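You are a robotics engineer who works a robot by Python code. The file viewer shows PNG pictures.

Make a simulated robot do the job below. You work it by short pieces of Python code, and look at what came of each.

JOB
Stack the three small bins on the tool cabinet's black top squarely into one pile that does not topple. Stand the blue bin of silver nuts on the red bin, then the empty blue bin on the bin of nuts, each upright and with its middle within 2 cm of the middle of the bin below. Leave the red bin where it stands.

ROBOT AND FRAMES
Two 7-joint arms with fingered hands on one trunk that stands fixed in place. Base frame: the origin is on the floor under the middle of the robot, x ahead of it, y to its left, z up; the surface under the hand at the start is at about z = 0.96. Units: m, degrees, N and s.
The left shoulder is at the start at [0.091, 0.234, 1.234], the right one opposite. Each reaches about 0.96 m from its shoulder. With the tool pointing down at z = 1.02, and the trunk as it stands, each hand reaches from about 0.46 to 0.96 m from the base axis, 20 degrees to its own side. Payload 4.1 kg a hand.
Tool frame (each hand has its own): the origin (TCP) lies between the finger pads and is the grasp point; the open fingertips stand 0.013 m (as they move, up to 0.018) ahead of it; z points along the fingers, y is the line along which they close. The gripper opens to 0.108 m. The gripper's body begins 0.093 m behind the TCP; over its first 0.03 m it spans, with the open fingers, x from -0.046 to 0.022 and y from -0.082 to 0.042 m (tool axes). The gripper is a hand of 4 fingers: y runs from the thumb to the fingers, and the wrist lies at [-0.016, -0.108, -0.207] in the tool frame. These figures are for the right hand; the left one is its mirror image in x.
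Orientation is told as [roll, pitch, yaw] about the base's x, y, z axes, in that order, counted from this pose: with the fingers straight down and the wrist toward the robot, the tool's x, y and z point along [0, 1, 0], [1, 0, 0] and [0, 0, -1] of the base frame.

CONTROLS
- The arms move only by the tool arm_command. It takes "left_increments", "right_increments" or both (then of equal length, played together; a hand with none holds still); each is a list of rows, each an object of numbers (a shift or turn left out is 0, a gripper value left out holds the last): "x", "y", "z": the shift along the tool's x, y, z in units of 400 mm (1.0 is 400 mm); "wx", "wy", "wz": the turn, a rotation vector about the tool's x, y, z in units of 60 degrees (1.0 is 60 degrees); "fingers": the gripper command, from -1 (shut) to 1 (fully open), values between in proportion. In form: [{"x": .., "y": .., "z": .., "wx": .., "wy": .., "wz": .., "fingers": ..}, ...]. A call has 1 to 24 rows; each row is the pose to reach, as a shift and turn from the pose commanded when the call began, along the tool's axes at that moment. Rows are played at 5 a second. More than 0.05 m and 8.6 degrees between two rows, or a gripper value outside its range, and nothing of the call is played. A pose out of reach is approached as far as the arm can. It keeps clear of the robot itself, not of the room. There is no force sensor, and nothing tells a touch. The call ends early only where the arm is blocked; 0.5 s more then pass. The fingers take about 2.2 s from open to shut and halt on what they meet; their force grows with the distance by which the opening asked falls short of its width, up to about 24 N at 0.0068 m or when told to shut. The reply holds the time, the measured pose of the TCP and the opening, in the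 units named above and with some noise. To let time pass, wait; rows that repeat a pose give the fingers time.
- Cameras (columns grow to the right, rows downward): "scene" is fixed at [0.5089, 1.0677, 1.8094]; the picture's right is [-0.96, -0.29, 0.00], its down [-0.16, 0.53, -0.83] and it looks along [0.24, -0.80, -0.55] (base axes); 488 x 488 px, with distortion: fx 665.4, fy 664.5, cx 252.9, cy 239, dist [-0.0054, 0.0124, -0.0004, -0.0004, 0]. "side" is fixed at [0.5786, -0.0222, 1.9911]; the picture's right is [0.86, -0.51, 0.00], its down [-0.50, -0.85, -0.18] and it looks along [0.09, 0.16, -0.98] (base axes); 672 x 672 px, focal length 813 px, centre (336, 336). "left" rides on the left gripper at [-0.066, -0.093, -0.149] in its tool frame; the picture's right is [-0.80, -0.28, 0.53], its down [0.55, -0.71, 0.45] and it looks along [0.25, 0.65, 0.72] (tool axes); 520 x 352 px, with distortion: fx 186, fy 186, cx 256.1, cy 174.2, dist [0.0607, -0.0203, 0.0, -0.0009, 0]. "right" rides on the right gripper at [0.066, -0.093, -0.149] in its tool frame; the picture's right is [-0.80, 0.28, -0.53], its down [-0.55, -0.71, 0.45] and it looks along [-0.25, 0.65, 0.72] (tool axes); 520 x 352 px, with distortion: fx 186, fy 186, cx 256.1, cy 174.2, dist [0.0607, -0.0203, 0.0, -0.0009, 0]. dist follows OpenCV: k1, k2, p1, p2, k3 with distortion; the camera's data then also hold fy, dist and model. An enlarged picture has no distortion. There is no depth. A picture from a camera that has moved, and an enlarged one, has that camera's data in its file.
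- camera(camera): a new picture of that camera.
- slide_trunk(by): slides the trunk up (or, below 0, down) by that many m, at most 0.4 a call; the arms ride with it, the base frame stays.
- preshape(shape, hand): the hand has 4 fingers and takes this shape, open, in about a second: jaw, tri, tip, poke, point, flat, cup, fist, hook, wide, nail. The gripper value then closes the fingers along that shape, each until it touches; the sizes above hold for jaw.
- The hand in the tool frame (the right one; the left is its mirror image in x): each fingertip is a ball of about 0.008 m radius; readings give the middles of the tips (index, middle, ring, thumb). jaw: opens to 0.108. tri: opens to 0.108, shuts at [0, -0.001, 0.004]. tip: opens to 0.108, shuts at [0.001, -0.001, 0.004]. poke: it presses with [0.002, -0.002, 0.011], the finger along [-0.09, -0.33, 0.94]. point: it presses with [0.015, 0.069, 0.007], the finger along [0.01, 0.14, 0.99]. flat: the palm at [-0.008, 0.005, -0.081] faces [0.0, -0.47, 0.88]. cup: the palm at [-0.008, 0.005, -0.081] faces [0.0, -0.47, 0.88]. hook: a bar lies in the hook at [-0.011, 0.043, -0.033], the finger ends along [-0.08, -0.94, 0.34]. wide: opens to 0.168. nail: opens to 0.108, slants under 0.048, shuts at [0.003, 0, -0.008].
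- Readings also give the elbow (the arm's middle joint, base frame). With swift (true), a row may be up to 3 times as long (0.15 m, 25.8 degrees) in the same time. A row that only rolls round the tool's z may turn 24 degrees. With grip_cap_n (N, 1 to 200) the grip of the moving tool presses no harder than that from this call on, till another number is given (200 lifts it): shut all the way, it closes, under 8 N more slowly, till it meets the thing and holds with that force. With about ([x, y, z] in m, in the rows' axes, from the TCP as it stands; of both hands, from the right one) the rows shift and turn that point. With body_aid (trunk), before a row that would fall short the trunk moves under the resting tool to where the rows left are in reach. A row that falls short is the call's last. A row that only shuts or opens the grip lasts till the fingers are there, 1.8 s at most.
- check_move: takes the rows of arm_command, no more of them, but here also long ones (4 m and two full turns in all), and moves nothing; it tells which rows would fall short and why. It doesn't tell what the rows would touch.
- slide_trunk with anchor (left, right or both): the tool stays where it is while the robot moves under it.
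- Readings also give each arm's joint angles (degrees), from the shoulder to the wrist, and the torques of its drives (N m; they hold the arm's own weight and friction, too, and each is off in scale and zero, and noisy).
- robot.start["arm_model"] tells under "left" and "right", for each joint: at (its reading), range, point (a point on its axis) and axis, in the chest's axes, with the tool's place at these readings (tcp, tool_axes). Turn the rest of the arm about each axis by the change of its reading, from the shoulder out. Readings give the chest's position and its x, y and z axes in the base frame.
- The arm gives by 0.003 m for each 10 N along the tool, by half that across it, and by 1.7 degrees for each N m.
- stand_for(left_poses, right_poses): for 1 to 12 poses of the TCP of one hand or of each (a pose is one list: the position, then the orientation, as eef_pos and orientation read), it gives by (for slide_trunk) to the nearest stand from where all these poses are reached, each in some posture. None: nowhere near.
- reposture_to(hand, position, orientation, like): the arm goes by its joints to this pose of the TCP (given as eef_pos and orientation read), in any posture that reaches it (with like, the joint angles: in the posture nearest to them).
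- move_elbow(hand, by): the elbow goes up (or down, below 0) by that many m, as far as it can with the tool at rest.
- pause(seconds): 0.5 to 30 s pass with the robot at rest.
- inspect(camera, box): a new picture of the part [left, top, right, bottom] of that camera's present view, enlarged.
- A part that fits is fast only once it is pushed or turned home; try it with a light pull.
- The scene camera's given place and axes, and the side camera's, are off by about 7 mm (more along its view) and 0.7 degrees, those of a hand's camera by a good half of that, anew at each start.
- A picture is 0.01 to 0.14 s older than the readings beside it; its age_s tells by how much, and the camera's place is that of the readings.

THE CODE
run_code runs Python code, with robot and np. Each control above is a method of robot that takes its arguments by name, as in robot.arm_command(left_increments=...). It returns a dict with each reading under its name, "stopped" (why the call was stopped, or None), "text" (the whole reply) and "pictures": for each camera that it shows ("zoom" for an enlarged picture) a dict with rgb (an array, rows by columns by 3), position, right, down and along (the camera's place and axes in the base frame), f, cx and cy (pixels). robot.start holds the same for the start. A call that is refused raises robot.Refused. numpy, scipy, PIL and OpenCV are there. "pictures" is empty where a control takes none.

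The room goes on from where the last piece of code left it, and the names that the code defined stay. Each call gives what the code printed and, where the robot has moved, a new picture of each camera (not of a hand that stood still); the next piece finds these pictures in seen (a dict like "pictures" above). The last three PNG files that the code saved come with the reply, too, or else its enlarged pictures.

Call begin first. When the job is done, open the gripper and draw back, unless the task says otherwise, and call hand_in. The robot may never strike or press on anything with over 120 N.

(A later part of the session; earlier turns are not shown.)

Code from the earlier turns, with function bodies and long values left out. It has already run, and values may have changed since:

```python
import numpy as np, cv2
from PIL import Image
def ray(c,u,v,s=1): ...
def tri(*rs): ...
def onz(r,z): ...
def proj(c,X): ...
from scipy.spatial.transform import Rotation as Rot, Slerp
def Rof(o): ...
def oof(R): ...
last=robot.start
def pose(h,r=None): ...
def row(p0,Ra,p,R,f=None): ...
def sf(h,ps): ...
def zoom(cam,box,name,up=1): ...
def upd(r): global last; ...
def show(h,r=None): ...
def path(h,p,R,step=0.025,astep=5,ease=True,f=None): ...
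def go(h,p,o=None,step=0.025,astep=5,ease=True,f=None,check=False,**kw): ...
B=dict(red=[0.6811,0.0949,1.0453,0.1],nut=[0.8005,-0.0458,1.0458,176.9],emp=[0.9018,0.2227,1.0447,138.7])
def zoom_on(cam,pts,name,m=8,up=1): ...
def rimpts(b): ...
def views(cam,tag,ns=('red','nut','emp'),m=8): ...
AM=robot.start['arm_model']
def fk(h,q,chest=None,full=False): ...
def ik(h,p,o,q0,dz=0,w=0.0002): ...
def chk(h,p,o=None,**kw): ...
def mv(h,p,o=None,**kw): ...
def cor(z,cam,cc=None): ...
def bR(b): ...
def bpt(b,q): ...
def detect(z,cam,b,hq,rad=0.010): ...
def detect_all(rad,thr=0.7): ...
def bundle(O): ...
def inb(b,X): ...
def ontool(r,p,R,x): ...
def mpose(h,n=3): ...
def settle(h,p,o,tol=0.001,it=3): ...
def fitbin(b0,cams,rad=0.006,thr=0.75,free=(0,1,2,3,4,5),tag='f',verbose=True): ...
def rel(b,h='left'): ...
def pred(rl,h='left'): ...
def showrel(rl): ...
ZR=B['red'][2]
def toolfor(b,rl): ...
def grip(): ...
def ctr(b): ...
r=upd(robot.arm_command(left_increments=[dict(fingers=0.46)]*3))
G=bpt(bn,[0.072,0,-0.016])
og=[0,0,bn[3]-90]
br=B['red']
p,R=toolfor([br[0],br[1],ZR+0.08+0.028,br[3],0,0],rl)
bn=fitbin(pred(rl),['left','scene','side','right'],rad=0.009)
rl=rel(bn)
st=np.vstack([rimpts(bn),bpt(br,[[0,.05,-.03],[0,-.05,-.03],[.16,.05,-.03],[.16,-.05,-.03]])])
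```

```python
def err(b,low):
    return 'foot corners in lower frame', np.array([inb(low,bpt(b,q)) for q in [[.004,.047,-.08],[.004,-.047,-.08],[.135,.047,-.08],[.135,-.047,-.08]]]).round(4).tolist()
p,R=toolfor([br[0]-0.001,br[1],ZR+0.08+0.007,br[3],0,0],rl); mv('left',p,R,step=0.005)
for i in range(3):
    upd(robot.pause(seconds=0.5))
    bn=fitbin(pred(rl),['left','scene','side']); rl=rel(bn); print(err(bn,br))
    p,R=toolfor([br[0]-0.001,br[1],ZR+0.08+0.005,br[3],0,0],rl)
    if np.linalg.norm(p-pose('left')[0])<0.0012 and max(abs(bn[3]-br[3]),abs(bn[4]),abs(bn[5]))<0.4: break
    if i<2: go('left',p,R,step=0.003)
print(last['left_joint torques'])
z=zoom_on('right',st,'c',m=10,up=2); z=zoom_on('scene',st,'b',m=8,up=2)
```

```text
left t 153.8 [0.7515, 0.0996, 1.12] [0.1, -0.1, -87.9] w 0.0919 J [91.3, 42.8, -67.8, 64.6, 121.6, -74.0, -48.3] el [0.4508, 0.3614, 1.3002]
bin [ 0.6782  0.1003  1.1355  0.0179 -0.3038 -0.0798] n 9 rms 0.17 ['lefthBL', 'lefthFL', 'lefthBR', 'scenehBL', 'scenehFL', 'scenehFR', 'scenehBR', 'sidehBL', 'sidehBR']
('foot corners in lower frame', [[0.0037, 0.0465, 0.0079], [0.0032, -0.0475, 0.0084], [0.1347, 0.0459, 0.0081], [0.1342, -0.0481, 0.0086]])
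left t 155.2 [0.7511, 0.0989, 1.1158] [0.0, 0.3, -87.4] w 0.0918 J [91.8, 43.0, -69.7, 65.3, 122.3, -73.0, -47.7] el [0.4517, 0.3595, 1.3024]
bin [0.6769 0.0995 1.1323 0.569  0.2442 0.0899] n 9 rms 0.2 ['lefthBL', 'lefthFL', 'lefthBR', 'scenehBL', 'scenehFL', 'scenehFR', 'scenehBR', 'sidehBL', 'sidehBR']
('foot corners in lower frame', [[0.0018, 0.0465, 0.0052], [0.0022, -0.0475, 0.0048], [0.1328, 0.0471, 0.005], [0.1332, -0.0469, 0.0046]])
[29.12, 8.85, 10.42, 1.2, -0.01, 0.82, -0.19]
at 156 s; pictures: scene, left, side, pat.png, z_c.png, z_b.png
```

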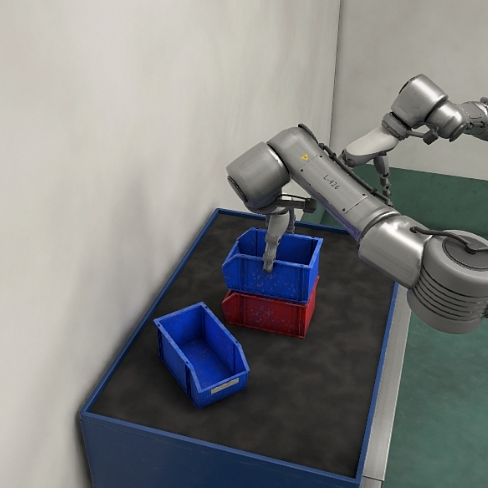

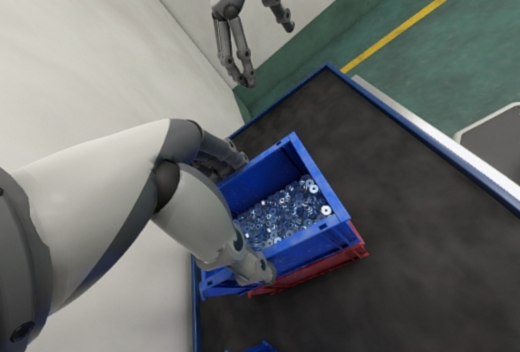

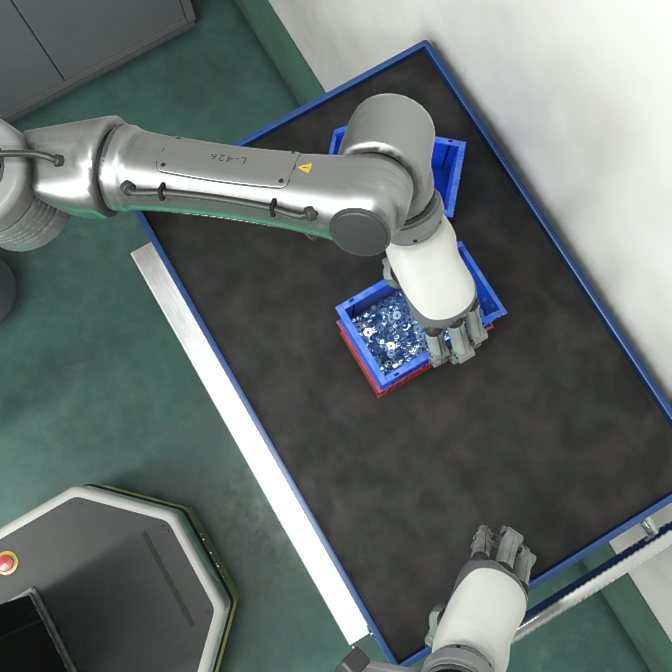

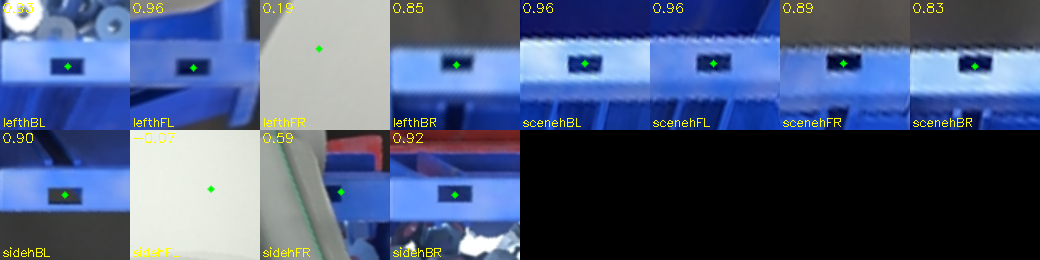

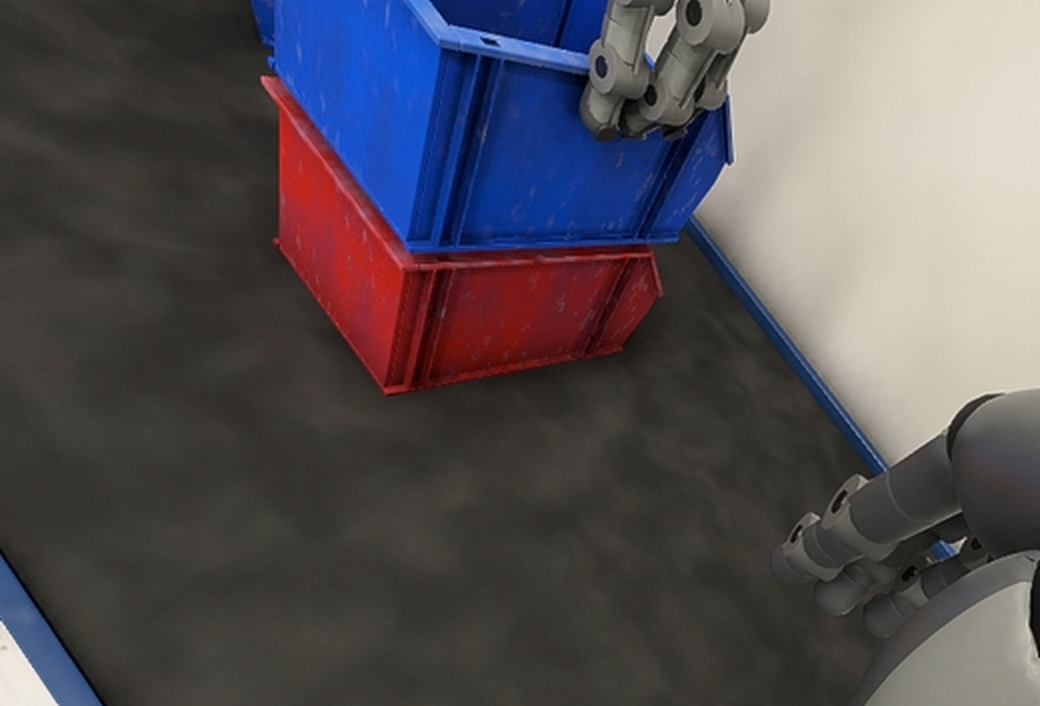

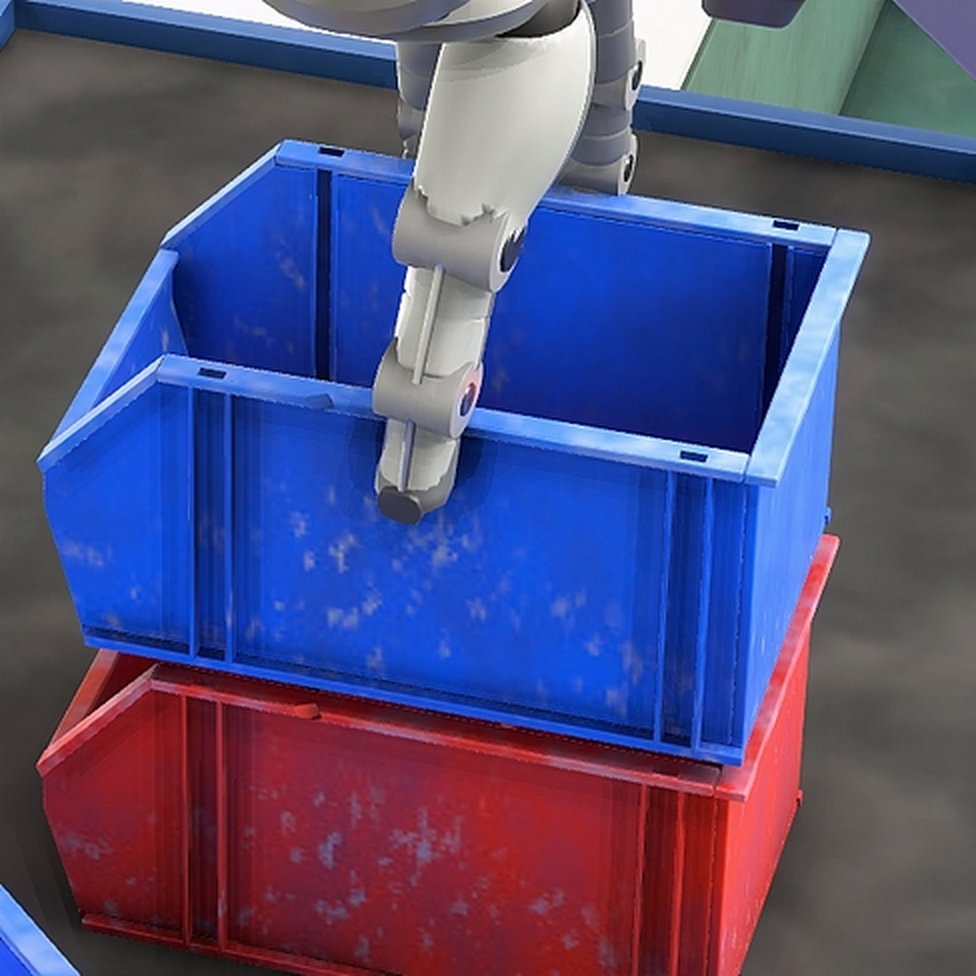

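```python
p,R=pose('left'); go('left',p-[0,0,0.005],R,step=0.0015)
bn=fitbin(pred(rl),['left','scene','side']); print(err(bn,br),last['left_joint torques'])
p,R=pose('left'); go('left',p-[0,0,0.002],R,step=0.001)
bn=fitbin(pred(rl),['left','scene','side']); print(err(bn,br),last['left_joint torques'])
z=zoom_on('right',st,'c',m=10,up=2); z=zoom_on('scene',st,'b',m=8,up=2)
```

```text
left t 157.4 [0.7512, 0.0992, 1.1112] [-0.2, 0.3, -87.5] w 0.0916 J [91.3, 43.0, -69.6, 65.4, 122.0, -72.6, -47.9] el [0.4474, 0.359, 1.3027]
bin [0.6773 0.0992 1.1269 0.6337 0.155  0.0908] n 9 rms 0.28 ['lefthBL', 'lefthFL', 'lefthBR', 'scenehBL', 'scenehFL', 'scenehFR', 'scenehBR', 'sidehBL', 'sidehBR']
('foot corners in lower frame', [[0.0021, 0.0461, -0.0004], [0.0026, -0.0479, -0.0006], [0.1331, 0.0468, -0.0006], [0.1336, -0.0472, -0.0008]]) [28.68, 8.5, 10.05, 1.02, -0.06, 0.8, -0.23]
left t 158.7 [0.7514, 0.0984, 1.1097] [0.4, 0.2, -87.6] w 0.0915 J [91.1, 43.1, -69.5, 65.7, 121.8, -72.2, -48.1] el [0.4481, 0.3622, 1.2989]
bin [ 0.6776  0.0996  1.1265  0.7099 -0.1674 -0.0542] n 9 rms 0.31 ['lefthBL', 'lefthFL', 'lefthBR', 'scenehBL', 'scenehFL', 'scenehFR', 'scenehBR', 'sidehBL', 'sidehBR']
('foot corners in lower frame', [[0.0026, 0.046, -0.0009], [0.0032, -0.048, -0.0007], [0.1336, 0.0469, -0.0008], [0.1342, -0.0471, -0.0005]]) [26.78, 7.61, 8.82, 1.38, -0.08, 0.41, -0.22]
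at 159 s; pictures: scene, left, side, pat.png, z_c.png, z_b.png
```

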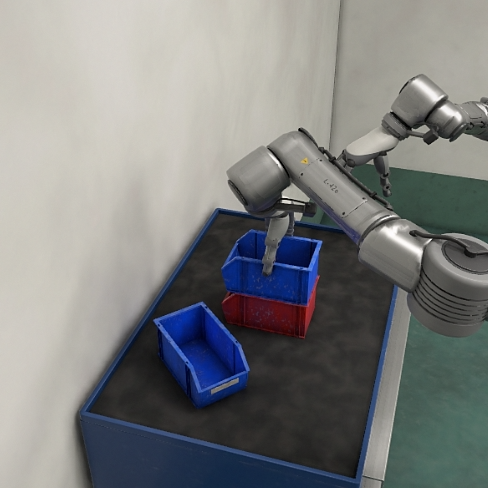

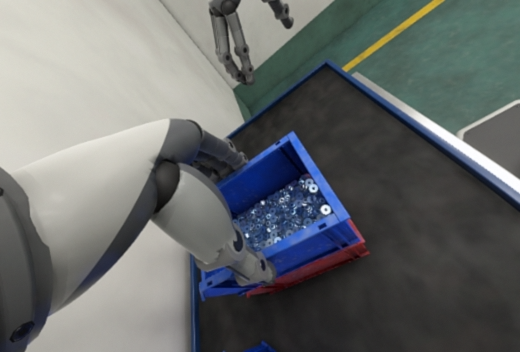

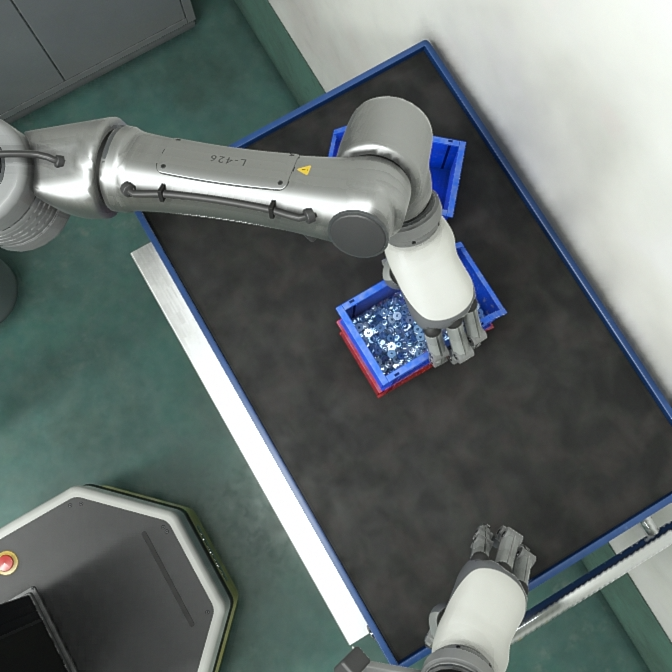

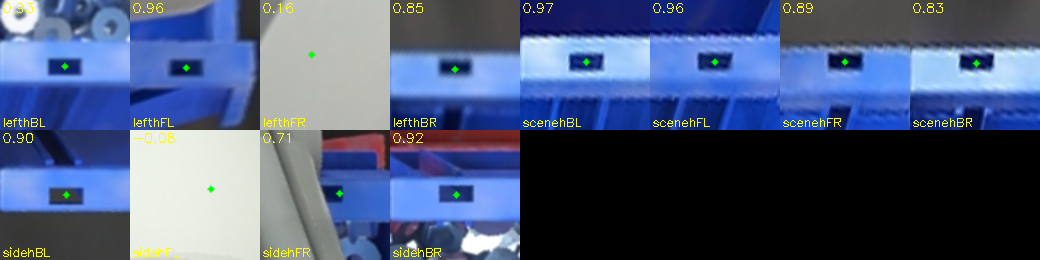

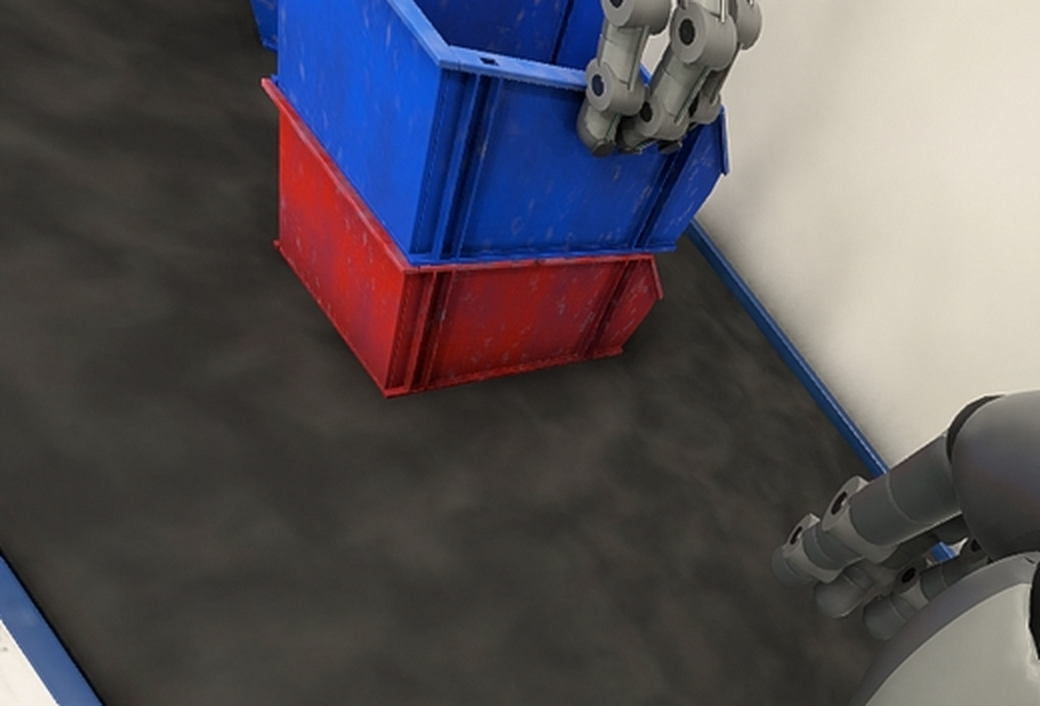

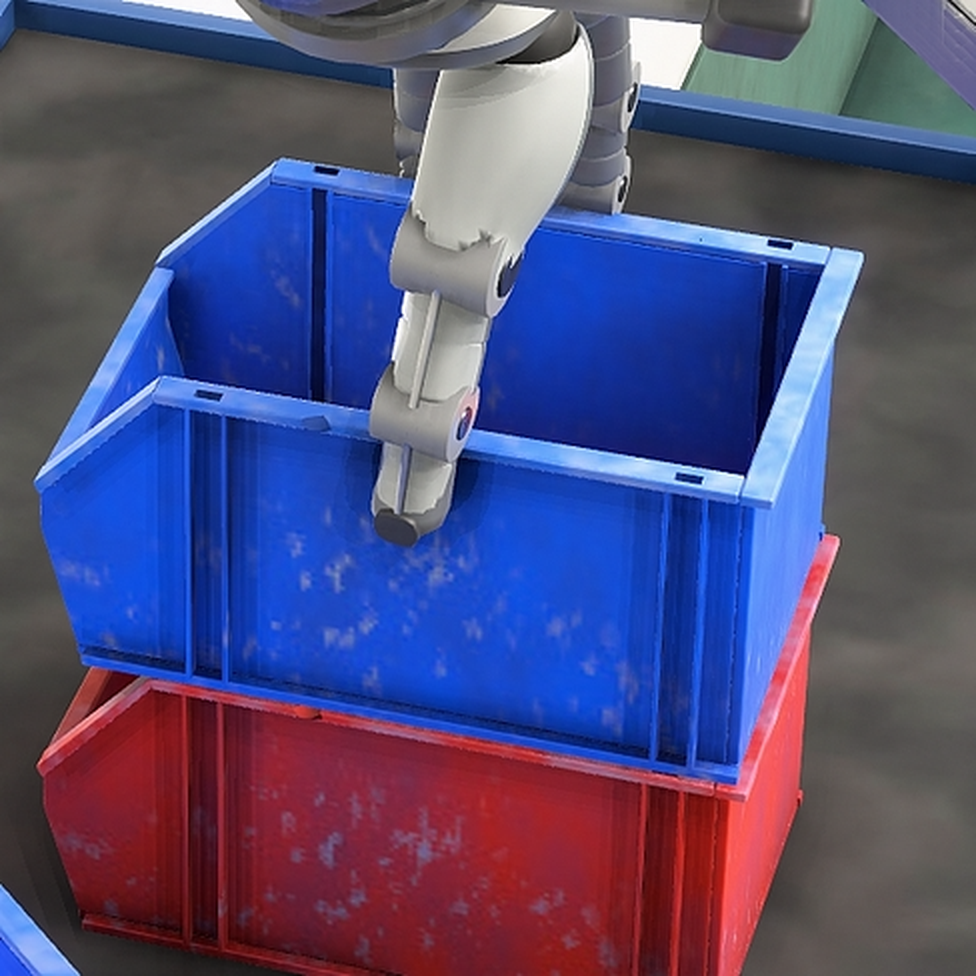

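```python
r=upd(robot.arm_command(left_increments=[dict(fingers=0.52)]*4)); upd(robot.pause(seconds=1)); print(last['left_grip_width'],last['left_fingertips'])
bn=fitbin(bn,['left','scene','side']); print(err(bn,br))
z=zoom_on('right',st,'c',m=10,up=2); z=zoom('left',[150,100,450,340],'a',2)
```

```text
0.1283 [[-0.0094, 0.0701, -0.0015], [0.0086, 0.071, -0.0023], [0.0267, 0.0718, -0.0048], [0.0089, -0.0705, -0.0036]]
bin [ 0.6776  0.0996  1.1266  0.7301 -0.0969 -0.0687] n 9 rms 0.24 ['lefthBL', 'lefthFL', 'lefthBR', 'scenehBL', 'scenehFL', 'scenehFR', 'scenehBR', 'sidehBL', 'sidehBR']
('foot corners in lower frame', [[0.0025, 0.0461, -0.0008], [0.0032, -0.0479, -0.0007], [0.1335, 0.0471, -0.0007], [0.1342, -0.0469, -0.0005]])
at 162 s; pictures: scene, left, side, pat.png, z_c.png, z_a.png
```

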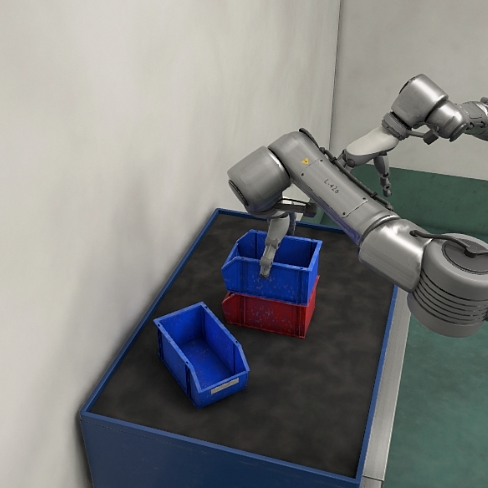

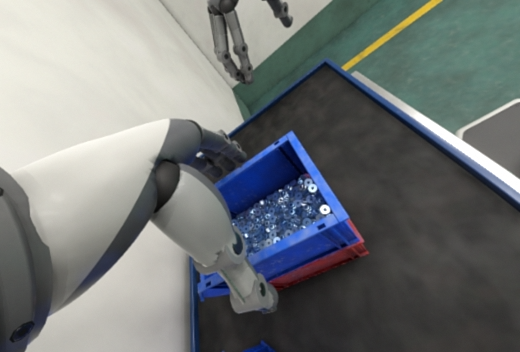

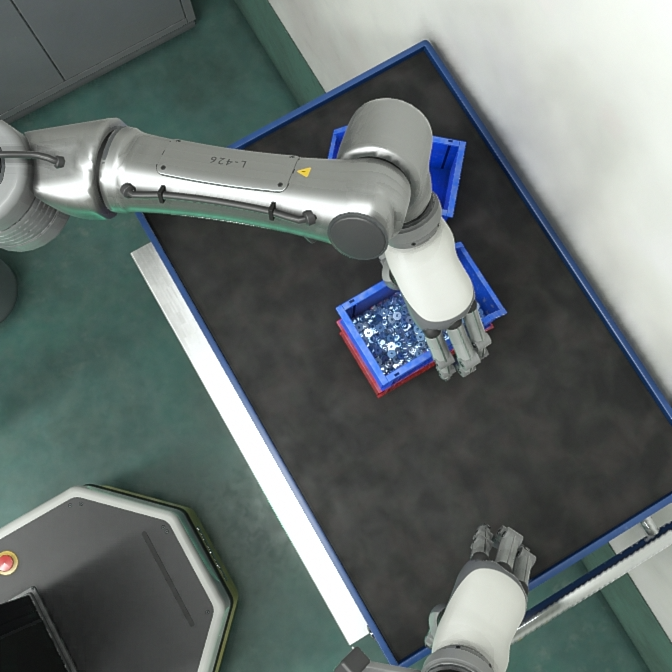

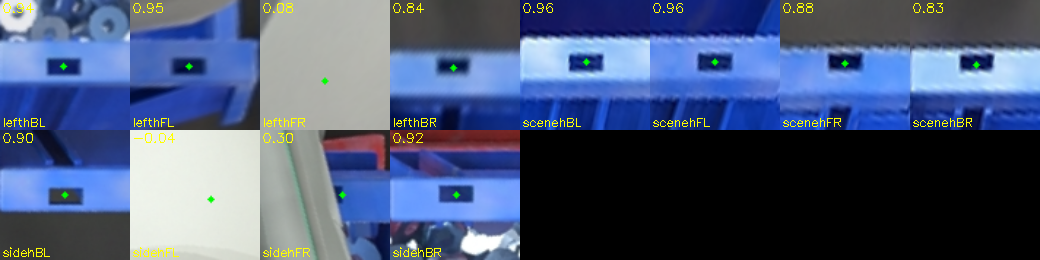

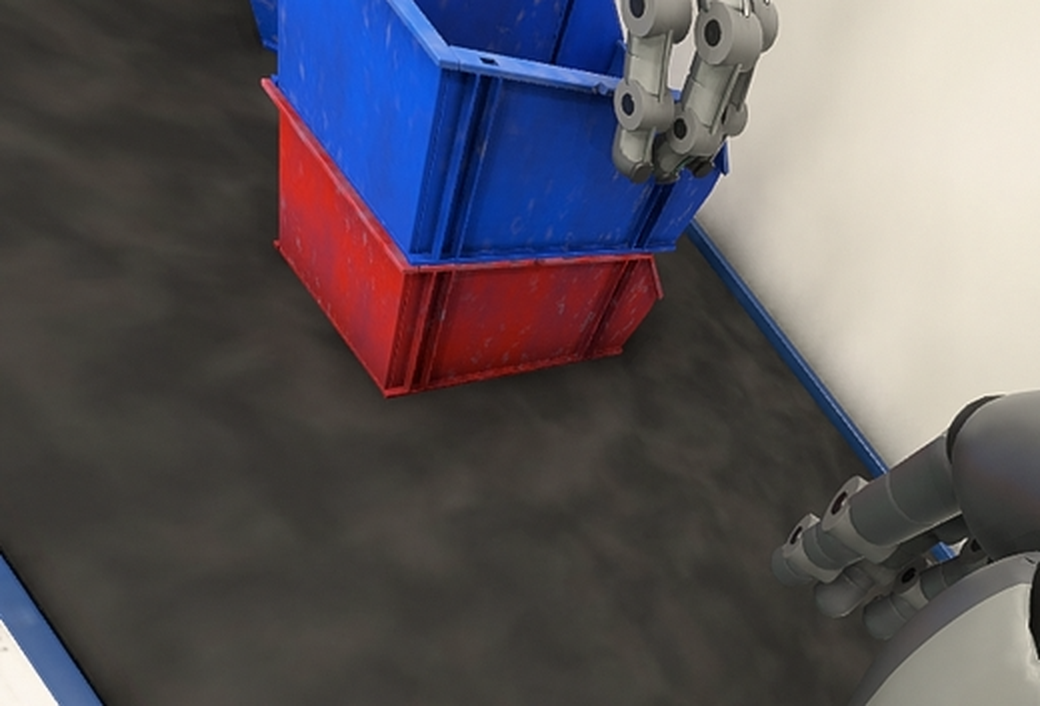

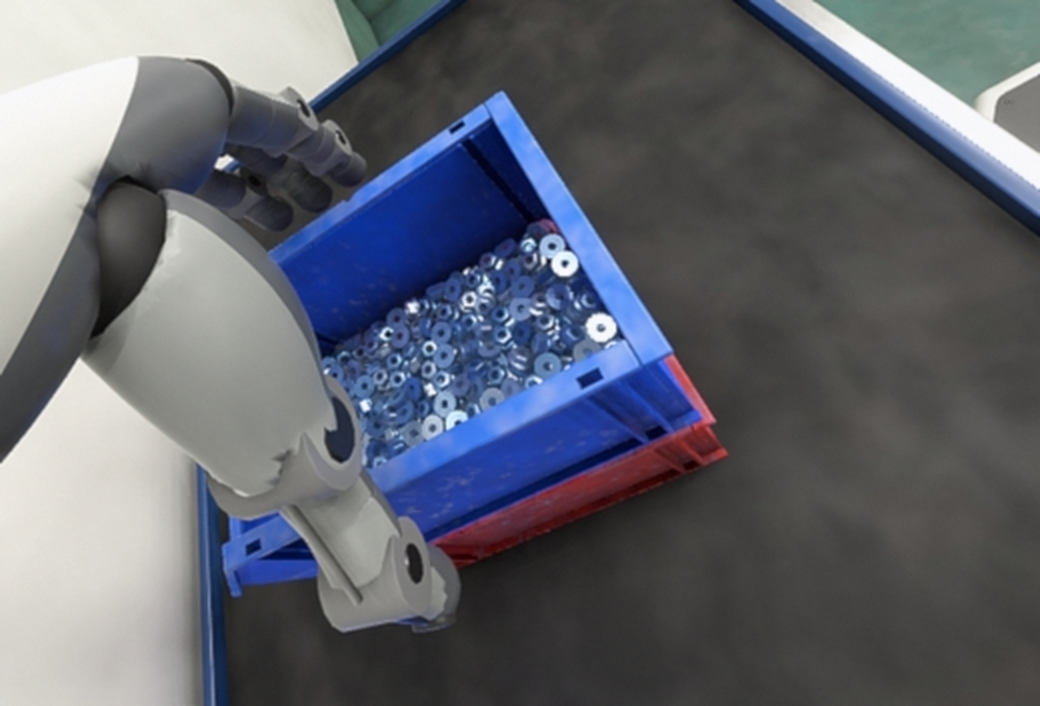

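```python
p,R=pose('left'); mv('left',p+[0,0,0.07],R,step=0.01)
bn=fitbin(bn,['scene','side']); print(err(bn,br)); BN=bn.copy()
def axes(h,q):
    m=AM[h]; R=np.eye(3); A=[]
    for i in range(7):
        a=np.array(m['axis'][i]); a/=np.linalg.norm(a); A.append(R@a)
        R=R@Rot.from_rotvec(a*np.radians(q[i]-m['at'][i])).as_matrix()
    return A
q=np.array(last['left_joint angles']); pts=fk('left',q,None,True)[2]; A=axes('left',q)
c=robot.camera(camera='side')['pictures']['side']
for s in[-0.12,0,0.06,0.12]: print(s,pts[5]+s*A[5],proj(cor(c,'side'),pts[5]+s*A[5]))
be=B['emp']; G=bpt(be,[0.072,0,-0.016]); og=[0,0,be[3]-90]; print(G,og)
for P,o in [([0.75,0.27,1.19],[0,0,-20]),(G+[-0.02,0,0.14],og),(G,og)]:
    q,e,ea=ik('left',np.array(P),o,q); pts=fk('left',q,None,True)[2]; A=axes('left',q); print(q.round(0),e,'elbow',pts[3],'wrist',pts[5],'a6',A[5])
print(sf('left',[list(G)+og,[0.75,0.1,1.22,0,0,-88],[0.75,0.1,1.26,0,0,-88]]))
```

```text
left t 164.8 [0.7518, 0.1005, 1.1771] [0.4, 0.4, -87.5] w 0.1283 J [97.4, 42.3, -68.6, 59.9, 124.3, -78.7, -47.6] el [0.4467, 0.3474, 1.3311]
bin [ 0.6777  0.0995  1.1267  0.7622 -0.1052 -0.1353] n 6 rms 0.07 ['scenehBL', 'scenehFL', 'scenehFR', 'scenehBR', 'sidehBL', 'sidehBR']
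('foot corners in lower frame', [[0.0027, 0.046, -0.0007], [0.0034, -0.048, -0.0005], [0.1337, 0.0471, -0.0004], [0.1344, -0.0469, -0.0002]])
-0.12 [0.8352 0.2798 1.3382] [[417.0531  39.6861]]
0 [0.7566 0.2051 1.3897] [[387.1905 125.14  ]]
0.06 [0.7173 0.1678 1.4154] [[369.6773 175.2553]]
0.12 [0.678  0.1304 1.4412] [[350.0217 231.501 ]]
[0.8437 0.2751 1.0313] [0, 0, np.float64(48.82917602044395)]
[ 91.  68. -72.  93.  88. -63.  29.] 1.1428389520049992e-05 elbow [0.3603 0.4898 1.3333] wrist [0.6539 0.3224 1.397 ] a6 [-0.6597 -0.6924 -0.2922]
[ 98.  46. -85.  69.  70. -90.  91.] 3.152485261656772e-06 elbow [0.4397 0.3653 1.3348] wrist [0.7402 0.2044 1.3783] a6 [-0.539  -0.5871 -0.604 ]
[ 88.  42. -89.  67.  63. -80.  97.] 9.87693947488542e-07 elbow [0.4546 0.3593 1.2612] wrist [0.7602 0.2043 1.2383] a6 [-0.6095 -0.518  -0.6002]
by: 0.1
at 165 s; pictures: scene, left, side, z_f_scene.png, z_f_side.png, pat.png
```

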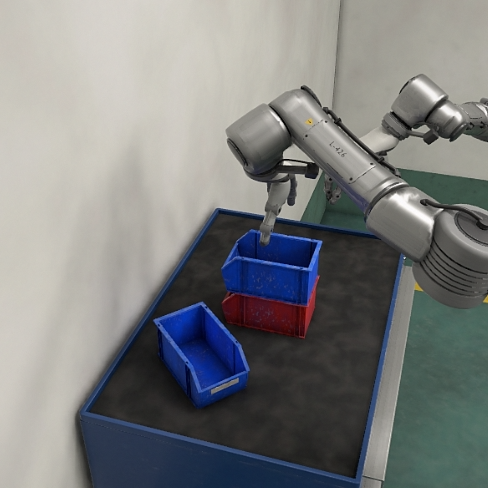

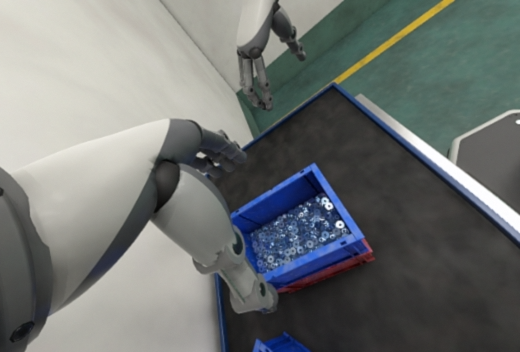

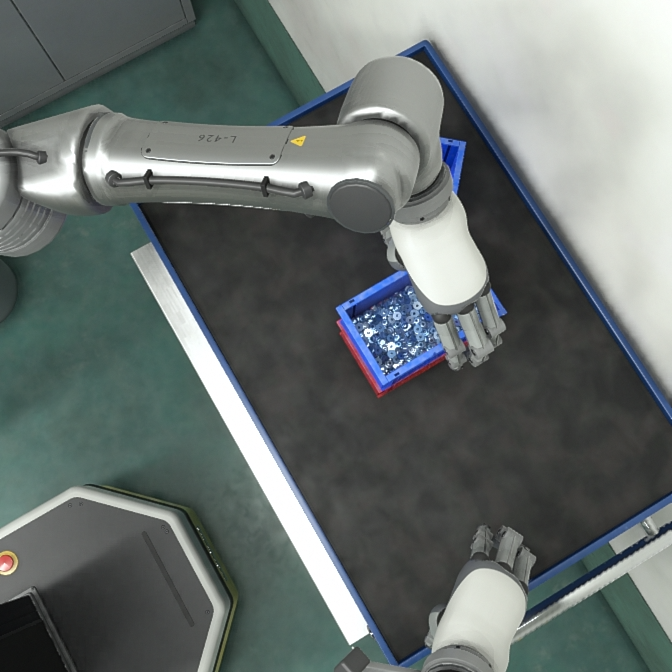

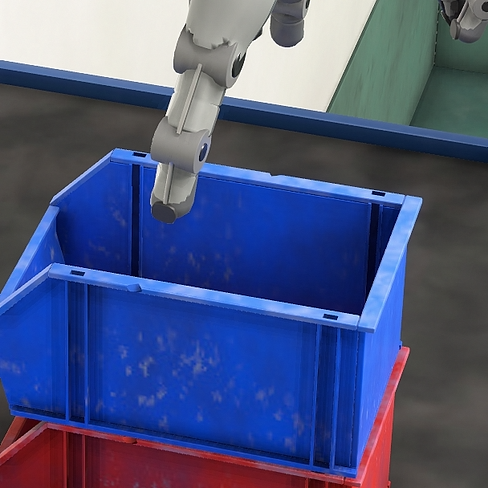

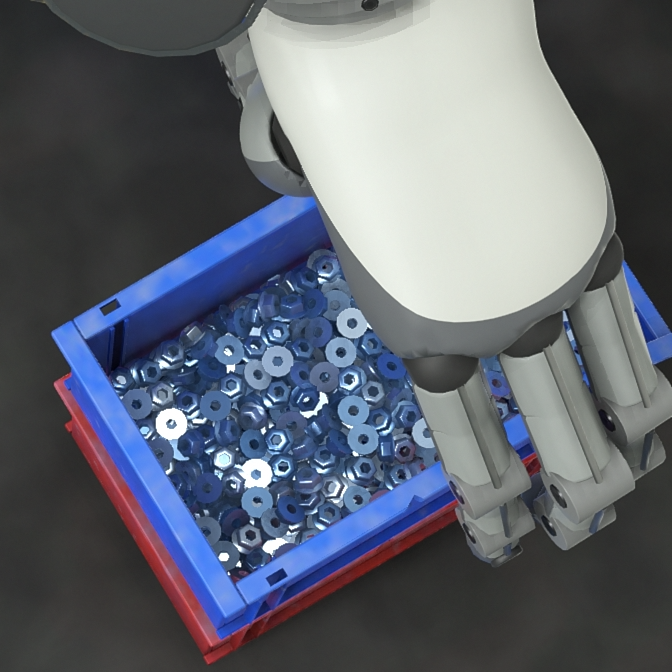

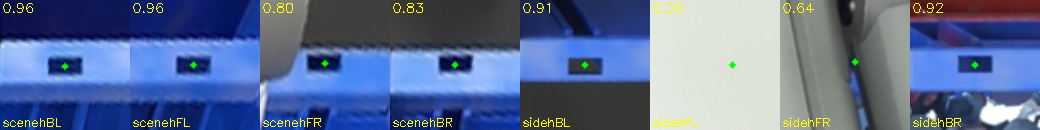

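```python
upd(robot.slide_trunk(by=0.1)); show('left'); show('right')
mv('left',[0.74,0.27,1.23],[0,0,-40],astep=6)
mv('left',G+[-0.02,0,0.15],og,astep=6)
Rv=Rot.from_euler('z',55,degrees=True).as_matrix()@Rof([0,-25,0])
print(oof(Rv), np.array([0.66,-0.10,1.13])+Rv@[0.066,-0.093,-0.149], Rv@[-0.25,0.65,0.72])
mv('right',[0.66,-0.10,1.13],Rv)
mv('left',G+[0,0,0.06],og,step=0.012)
be=fitbin(be,['left','scene','side'],free=(0,1,3))
```

```text
left t 166.7 [0.7529, 0.0991, 1.2774] [0.3, 0.5, -87.6] w 0.1283 J [97.1, 42.4, -68.8, 60.1, 124.3, -78.3, -47.7] el [0.4455, 0.3479, 1.4343]
right t 166.7 [0.6421, -0.1683, 1.1997] [-0.2, -0.2, 25.0] w 0.1077 J [61.5, 57.3, -41.9, 121.5, 63.3, -82.7, 45.3] el [0.3673, -0.4922, 1.2754]
left t 169.9 [0.7372, 0.2716, 1.2289] [-0.4, -0.2, -40.3] w 0.1283 J [94.3, 69.9, -84.6, 92.6, 105.8, -50.1, 0.8] el [0.3463, 0.4985, 1.4443]
left t 175.0 [0.8243, 0.2735, 1.1818] [0.1, -0.1, 49.1] w 0.1283 J [98.8, 46.4, -100.3, 75.5, 73.3, -78.7, 101.5] el [0.4387, 0.371, 1.4341]
[  0. -25.  55.] [ 0.5215 -0.1828  1.2257] [ 0.7172  0.5884 -0.3778]
right t 178.0 [0.6611, -0.1003, 1.1308] [0.2, -24.9, 54.7] w 0.1077 J [45.1, 52.8, -39.6, 117.9, 63.5, -44.8, 10.6] el [0.3317, -0.4969, 1.1831]
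left t 181.1 [0.8445, 0.2768, 1.092] [0.2, -0.1, 49.1] w 0.1283 J [91.3, 41.3, -102.0, 68.6, 69.1, -72.3, 103.1] el [0.4539, 0.3563, 1.3766]
bin [  0.898    0.2269   1.0473 138.6628   0.       0.    ] n 8 rms 0.78 ['lefthBL', 'lefthFR', 'lefthBR', 'scenehBL', 'scenehFL', 'scenehFR', 'sidehBL', 'sidehBR']
at 181 s; pictures: scene, right, left, side, z_f_scene.png, z_f_side.png, pat.png
```

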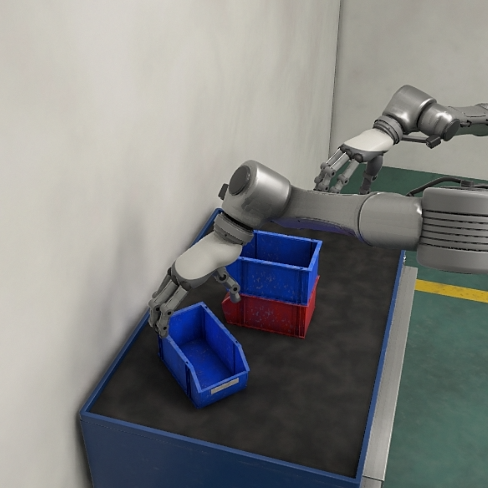

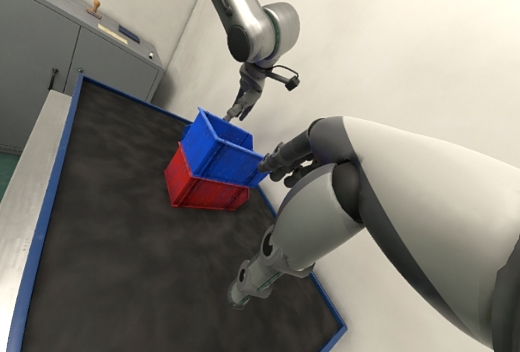

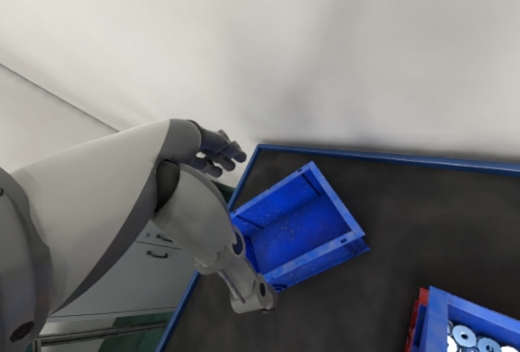

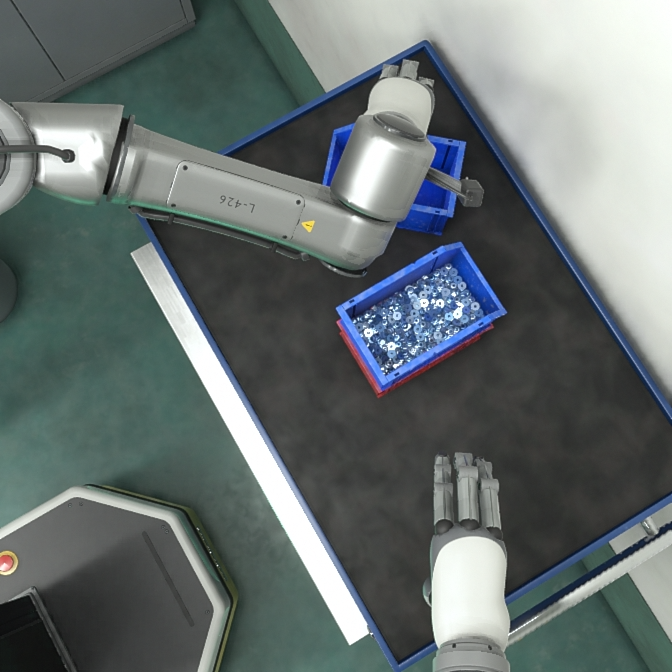

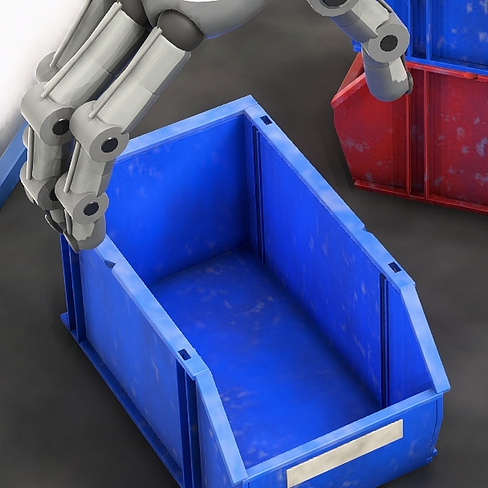

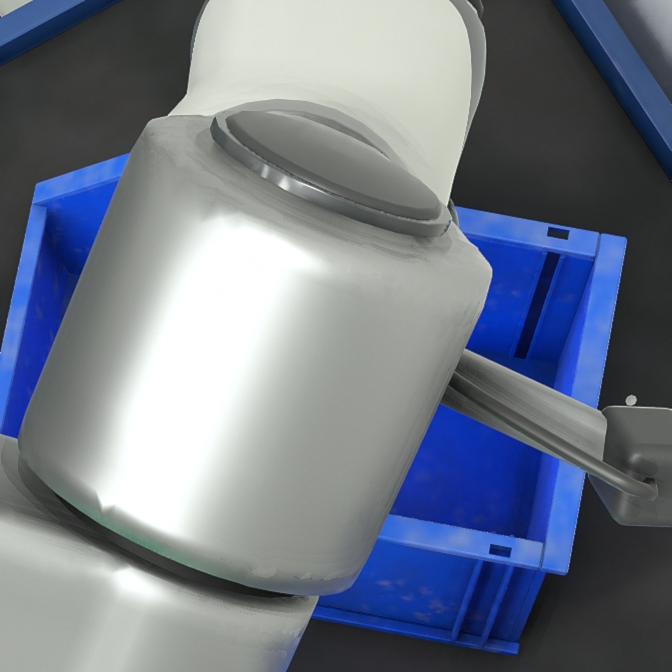

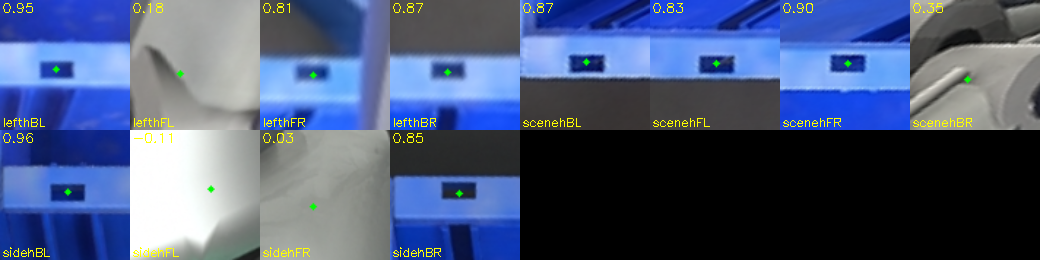

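```python
be=B['emp']
mv('left',G+[0,0,0.032],og,step=0.008); settle('left',G+[0,0,0.032],og)
q=np.array(last['left_joint angles']); pts=fk('left',q,None,True)[2]; A=axes('left',q)
cap=pts[5]+0.095*A[5]; print(cap)
z=zoom('right',[170,30,320,132],'c',2); c=cor(z,'right')
im=cv2.resize(z['rgb'],None,fx=2,fy=2)
for dz in np.arange(0,-0.091,-0.01):
    u=proj(c,cap+[0,0,dz])[0]*2; cv2.circle(im,(int(u[0]),int(u[1])),3,(255,255,0),-1); cv2.putText(im,f'{cap[2]+dz:.3f}',(int(u[0])+6,int(u[1])),0,0.45,(255,255,0),1)
Image.fromarray(im).save('z_c.png')
z=zoom('left',[150,100,450,340],'a',2)
```

```text
left t 183.1 [0.8442, 0.2746, 1.062] [-0.2, 0.3, 48.6] w 0.1283 J [90.3, 40.3, -104.1, 68.2, 69.0, -69.6, 104.5] el [0.4599, 0.3537, 1.3637]
left t 187.7 [0.8435, 0.275, 1.0625] [0.3, -0.4, 49.0] w 0.1283 J [90.2, 40.1, -104.2, 67.9, 68.6, -70.2, 105.0] el [0.4561, 0.3478, 1.3599]
[0.6899 0.1643 1.2158]
at 188 s; pictures: scene, left, side, z_c.png, z_a.png
```

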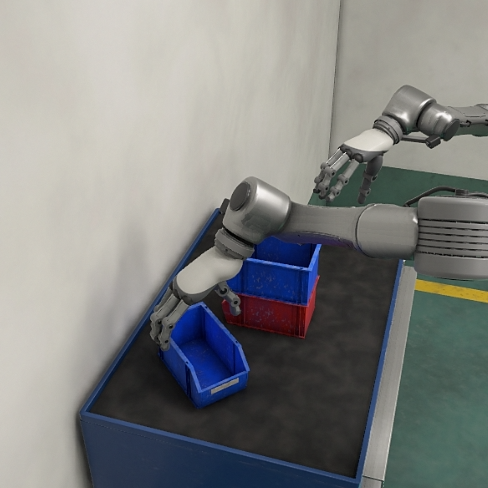

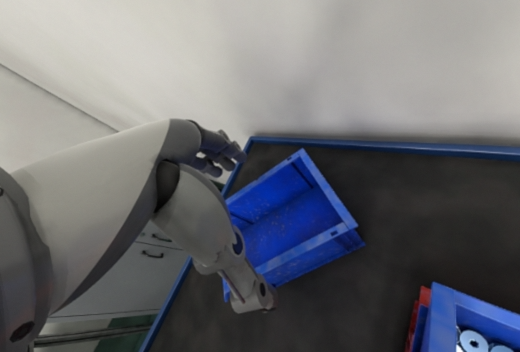

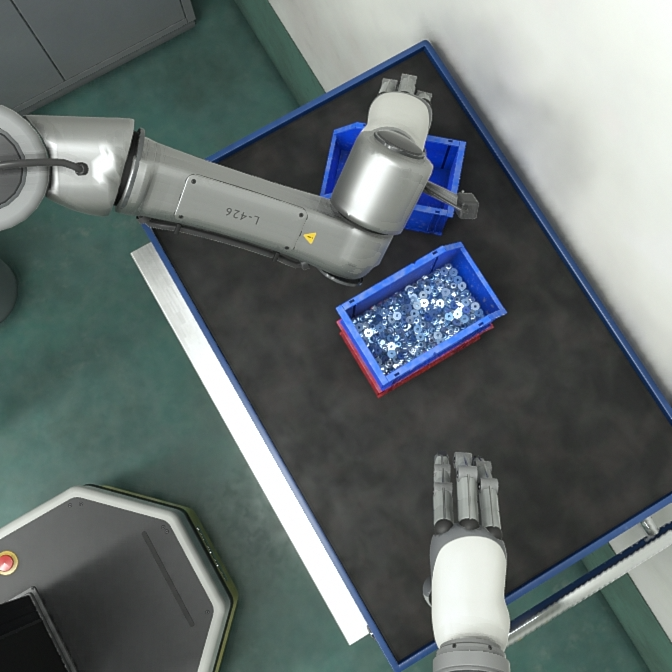

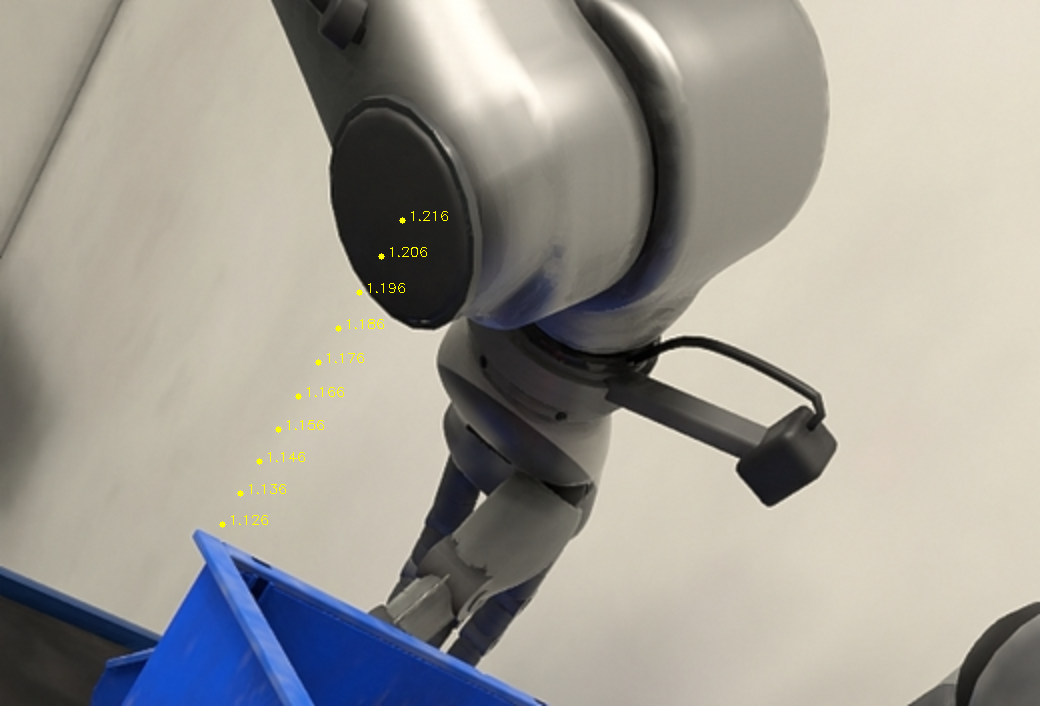

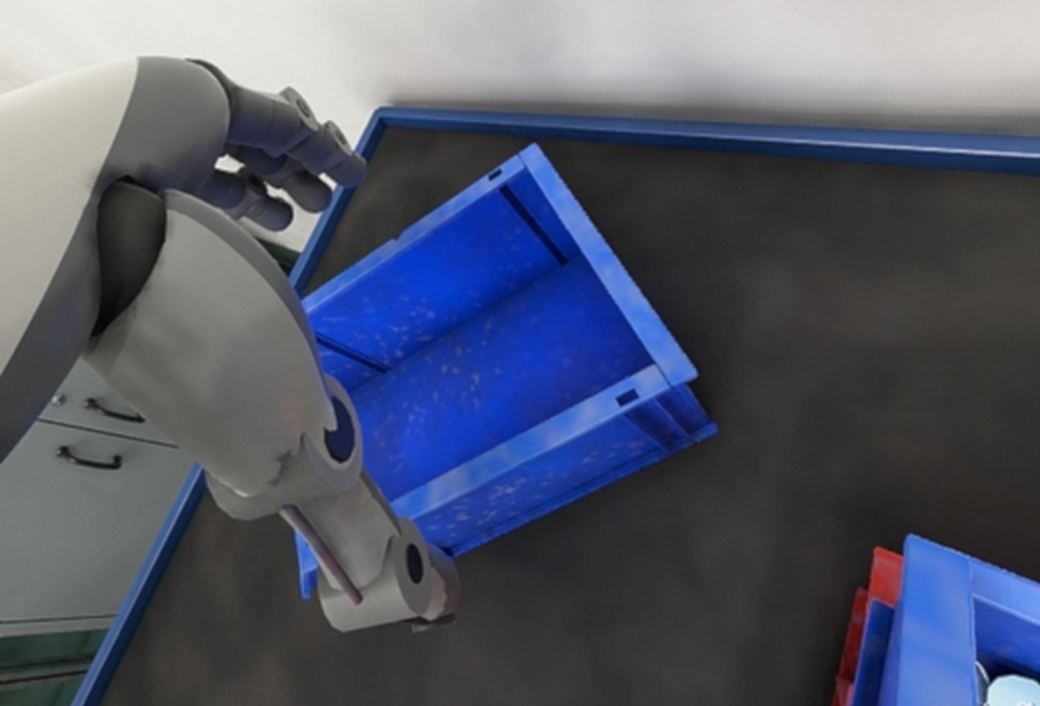

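```python
mv('left',G,og,step=0.006); settle('left',G,og)
z=zoom('right',[170,50,320,152],'c',2)
grip(); be=fitbin(be,['left','scene','side']); rl=rel(be); showrel(rl)
p,R=pose('left'); mv('left',p+[0,0,0.017],R,step=0.004); upd(robot.pause(seconds=1.0))
be=fitbin(pred(rl),['left','scene','side'],rad=0.009); rl=rel(be); showrel(rl); print(last['left_fingertips'])
z=zoom('right',[170,50,320,152],'c2',2)
z=zoom('left',[150,100,450,340],'a',2)
```

```text
left t 189.7 [0.8451, 0.2748, 1.0309] [-0.1, -0.1, 49.0] w 0.1283 J [87.5, 38.7, -104.1, 66.2, 66.9, -68.3, 105.9] el [0.4576, 0.3463, 1.343]
left t 194.4 [0.8436, 0.2756, 1.0311] [-0.1, -0.2, 49.0] w 0.1283 J [87.5, 38.9, -104.1, 66.6, 66.8, -68.5, 106.1] el [0.458, 0.3503, 1.3422]
0.0923 [[-0.0093, 0.0546, 0.0044], [0.0105, 0.0519, 0.005], [0.0266, 0.055, 0.0], [0.0062, -0.053, 0.003]]
bin [  0.8976   0.2263   1.0468 137.8241  -0.1801  -0.1512] n 7 rms 0.61 ['lefthBL', 'lefthFL', 'lefthBR', 'scenehFL', 'scenehFR', 'scenehBR', 'sidehBR']
in hand: centre [ 0.01   -0.0004 -0.0156] rot [0.0219 0.2471 1.1764]
left t 201.6 [0.8452, 0.2734, 1.0493] [-0.2, -0.2, 49.0] w 0.0923 J [88.7, 39.5, -103.2, 67.3, 67.5, -69.9, 105.2] el [0.4592, 0.3508, 1.3511]
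bin [  0.8979   0.2254   1.0647 137.7236  -0.0542   0.0992] n 8 rms 0.32 ['lefthBL', 'lefthFL', 'lefthBR', 'scenehFL', 'scenehFR', 'scenehBR', 'sidehBL', 'sidehBR']
in hand: centre [ 0.0112  0.0004 -0.0157] rot [ 0.148  -0.0036  1.2761]
[[-0.0093, 0.0546, 0.0044], [0.0091, 0.0516, 0.0045], [0.0266, 0.055, 0.0], [0.0062, -0.053, 0.003]]
at 203 s; pictures: scene, left, side, pat.png, z_c2.png, z_a.png
```

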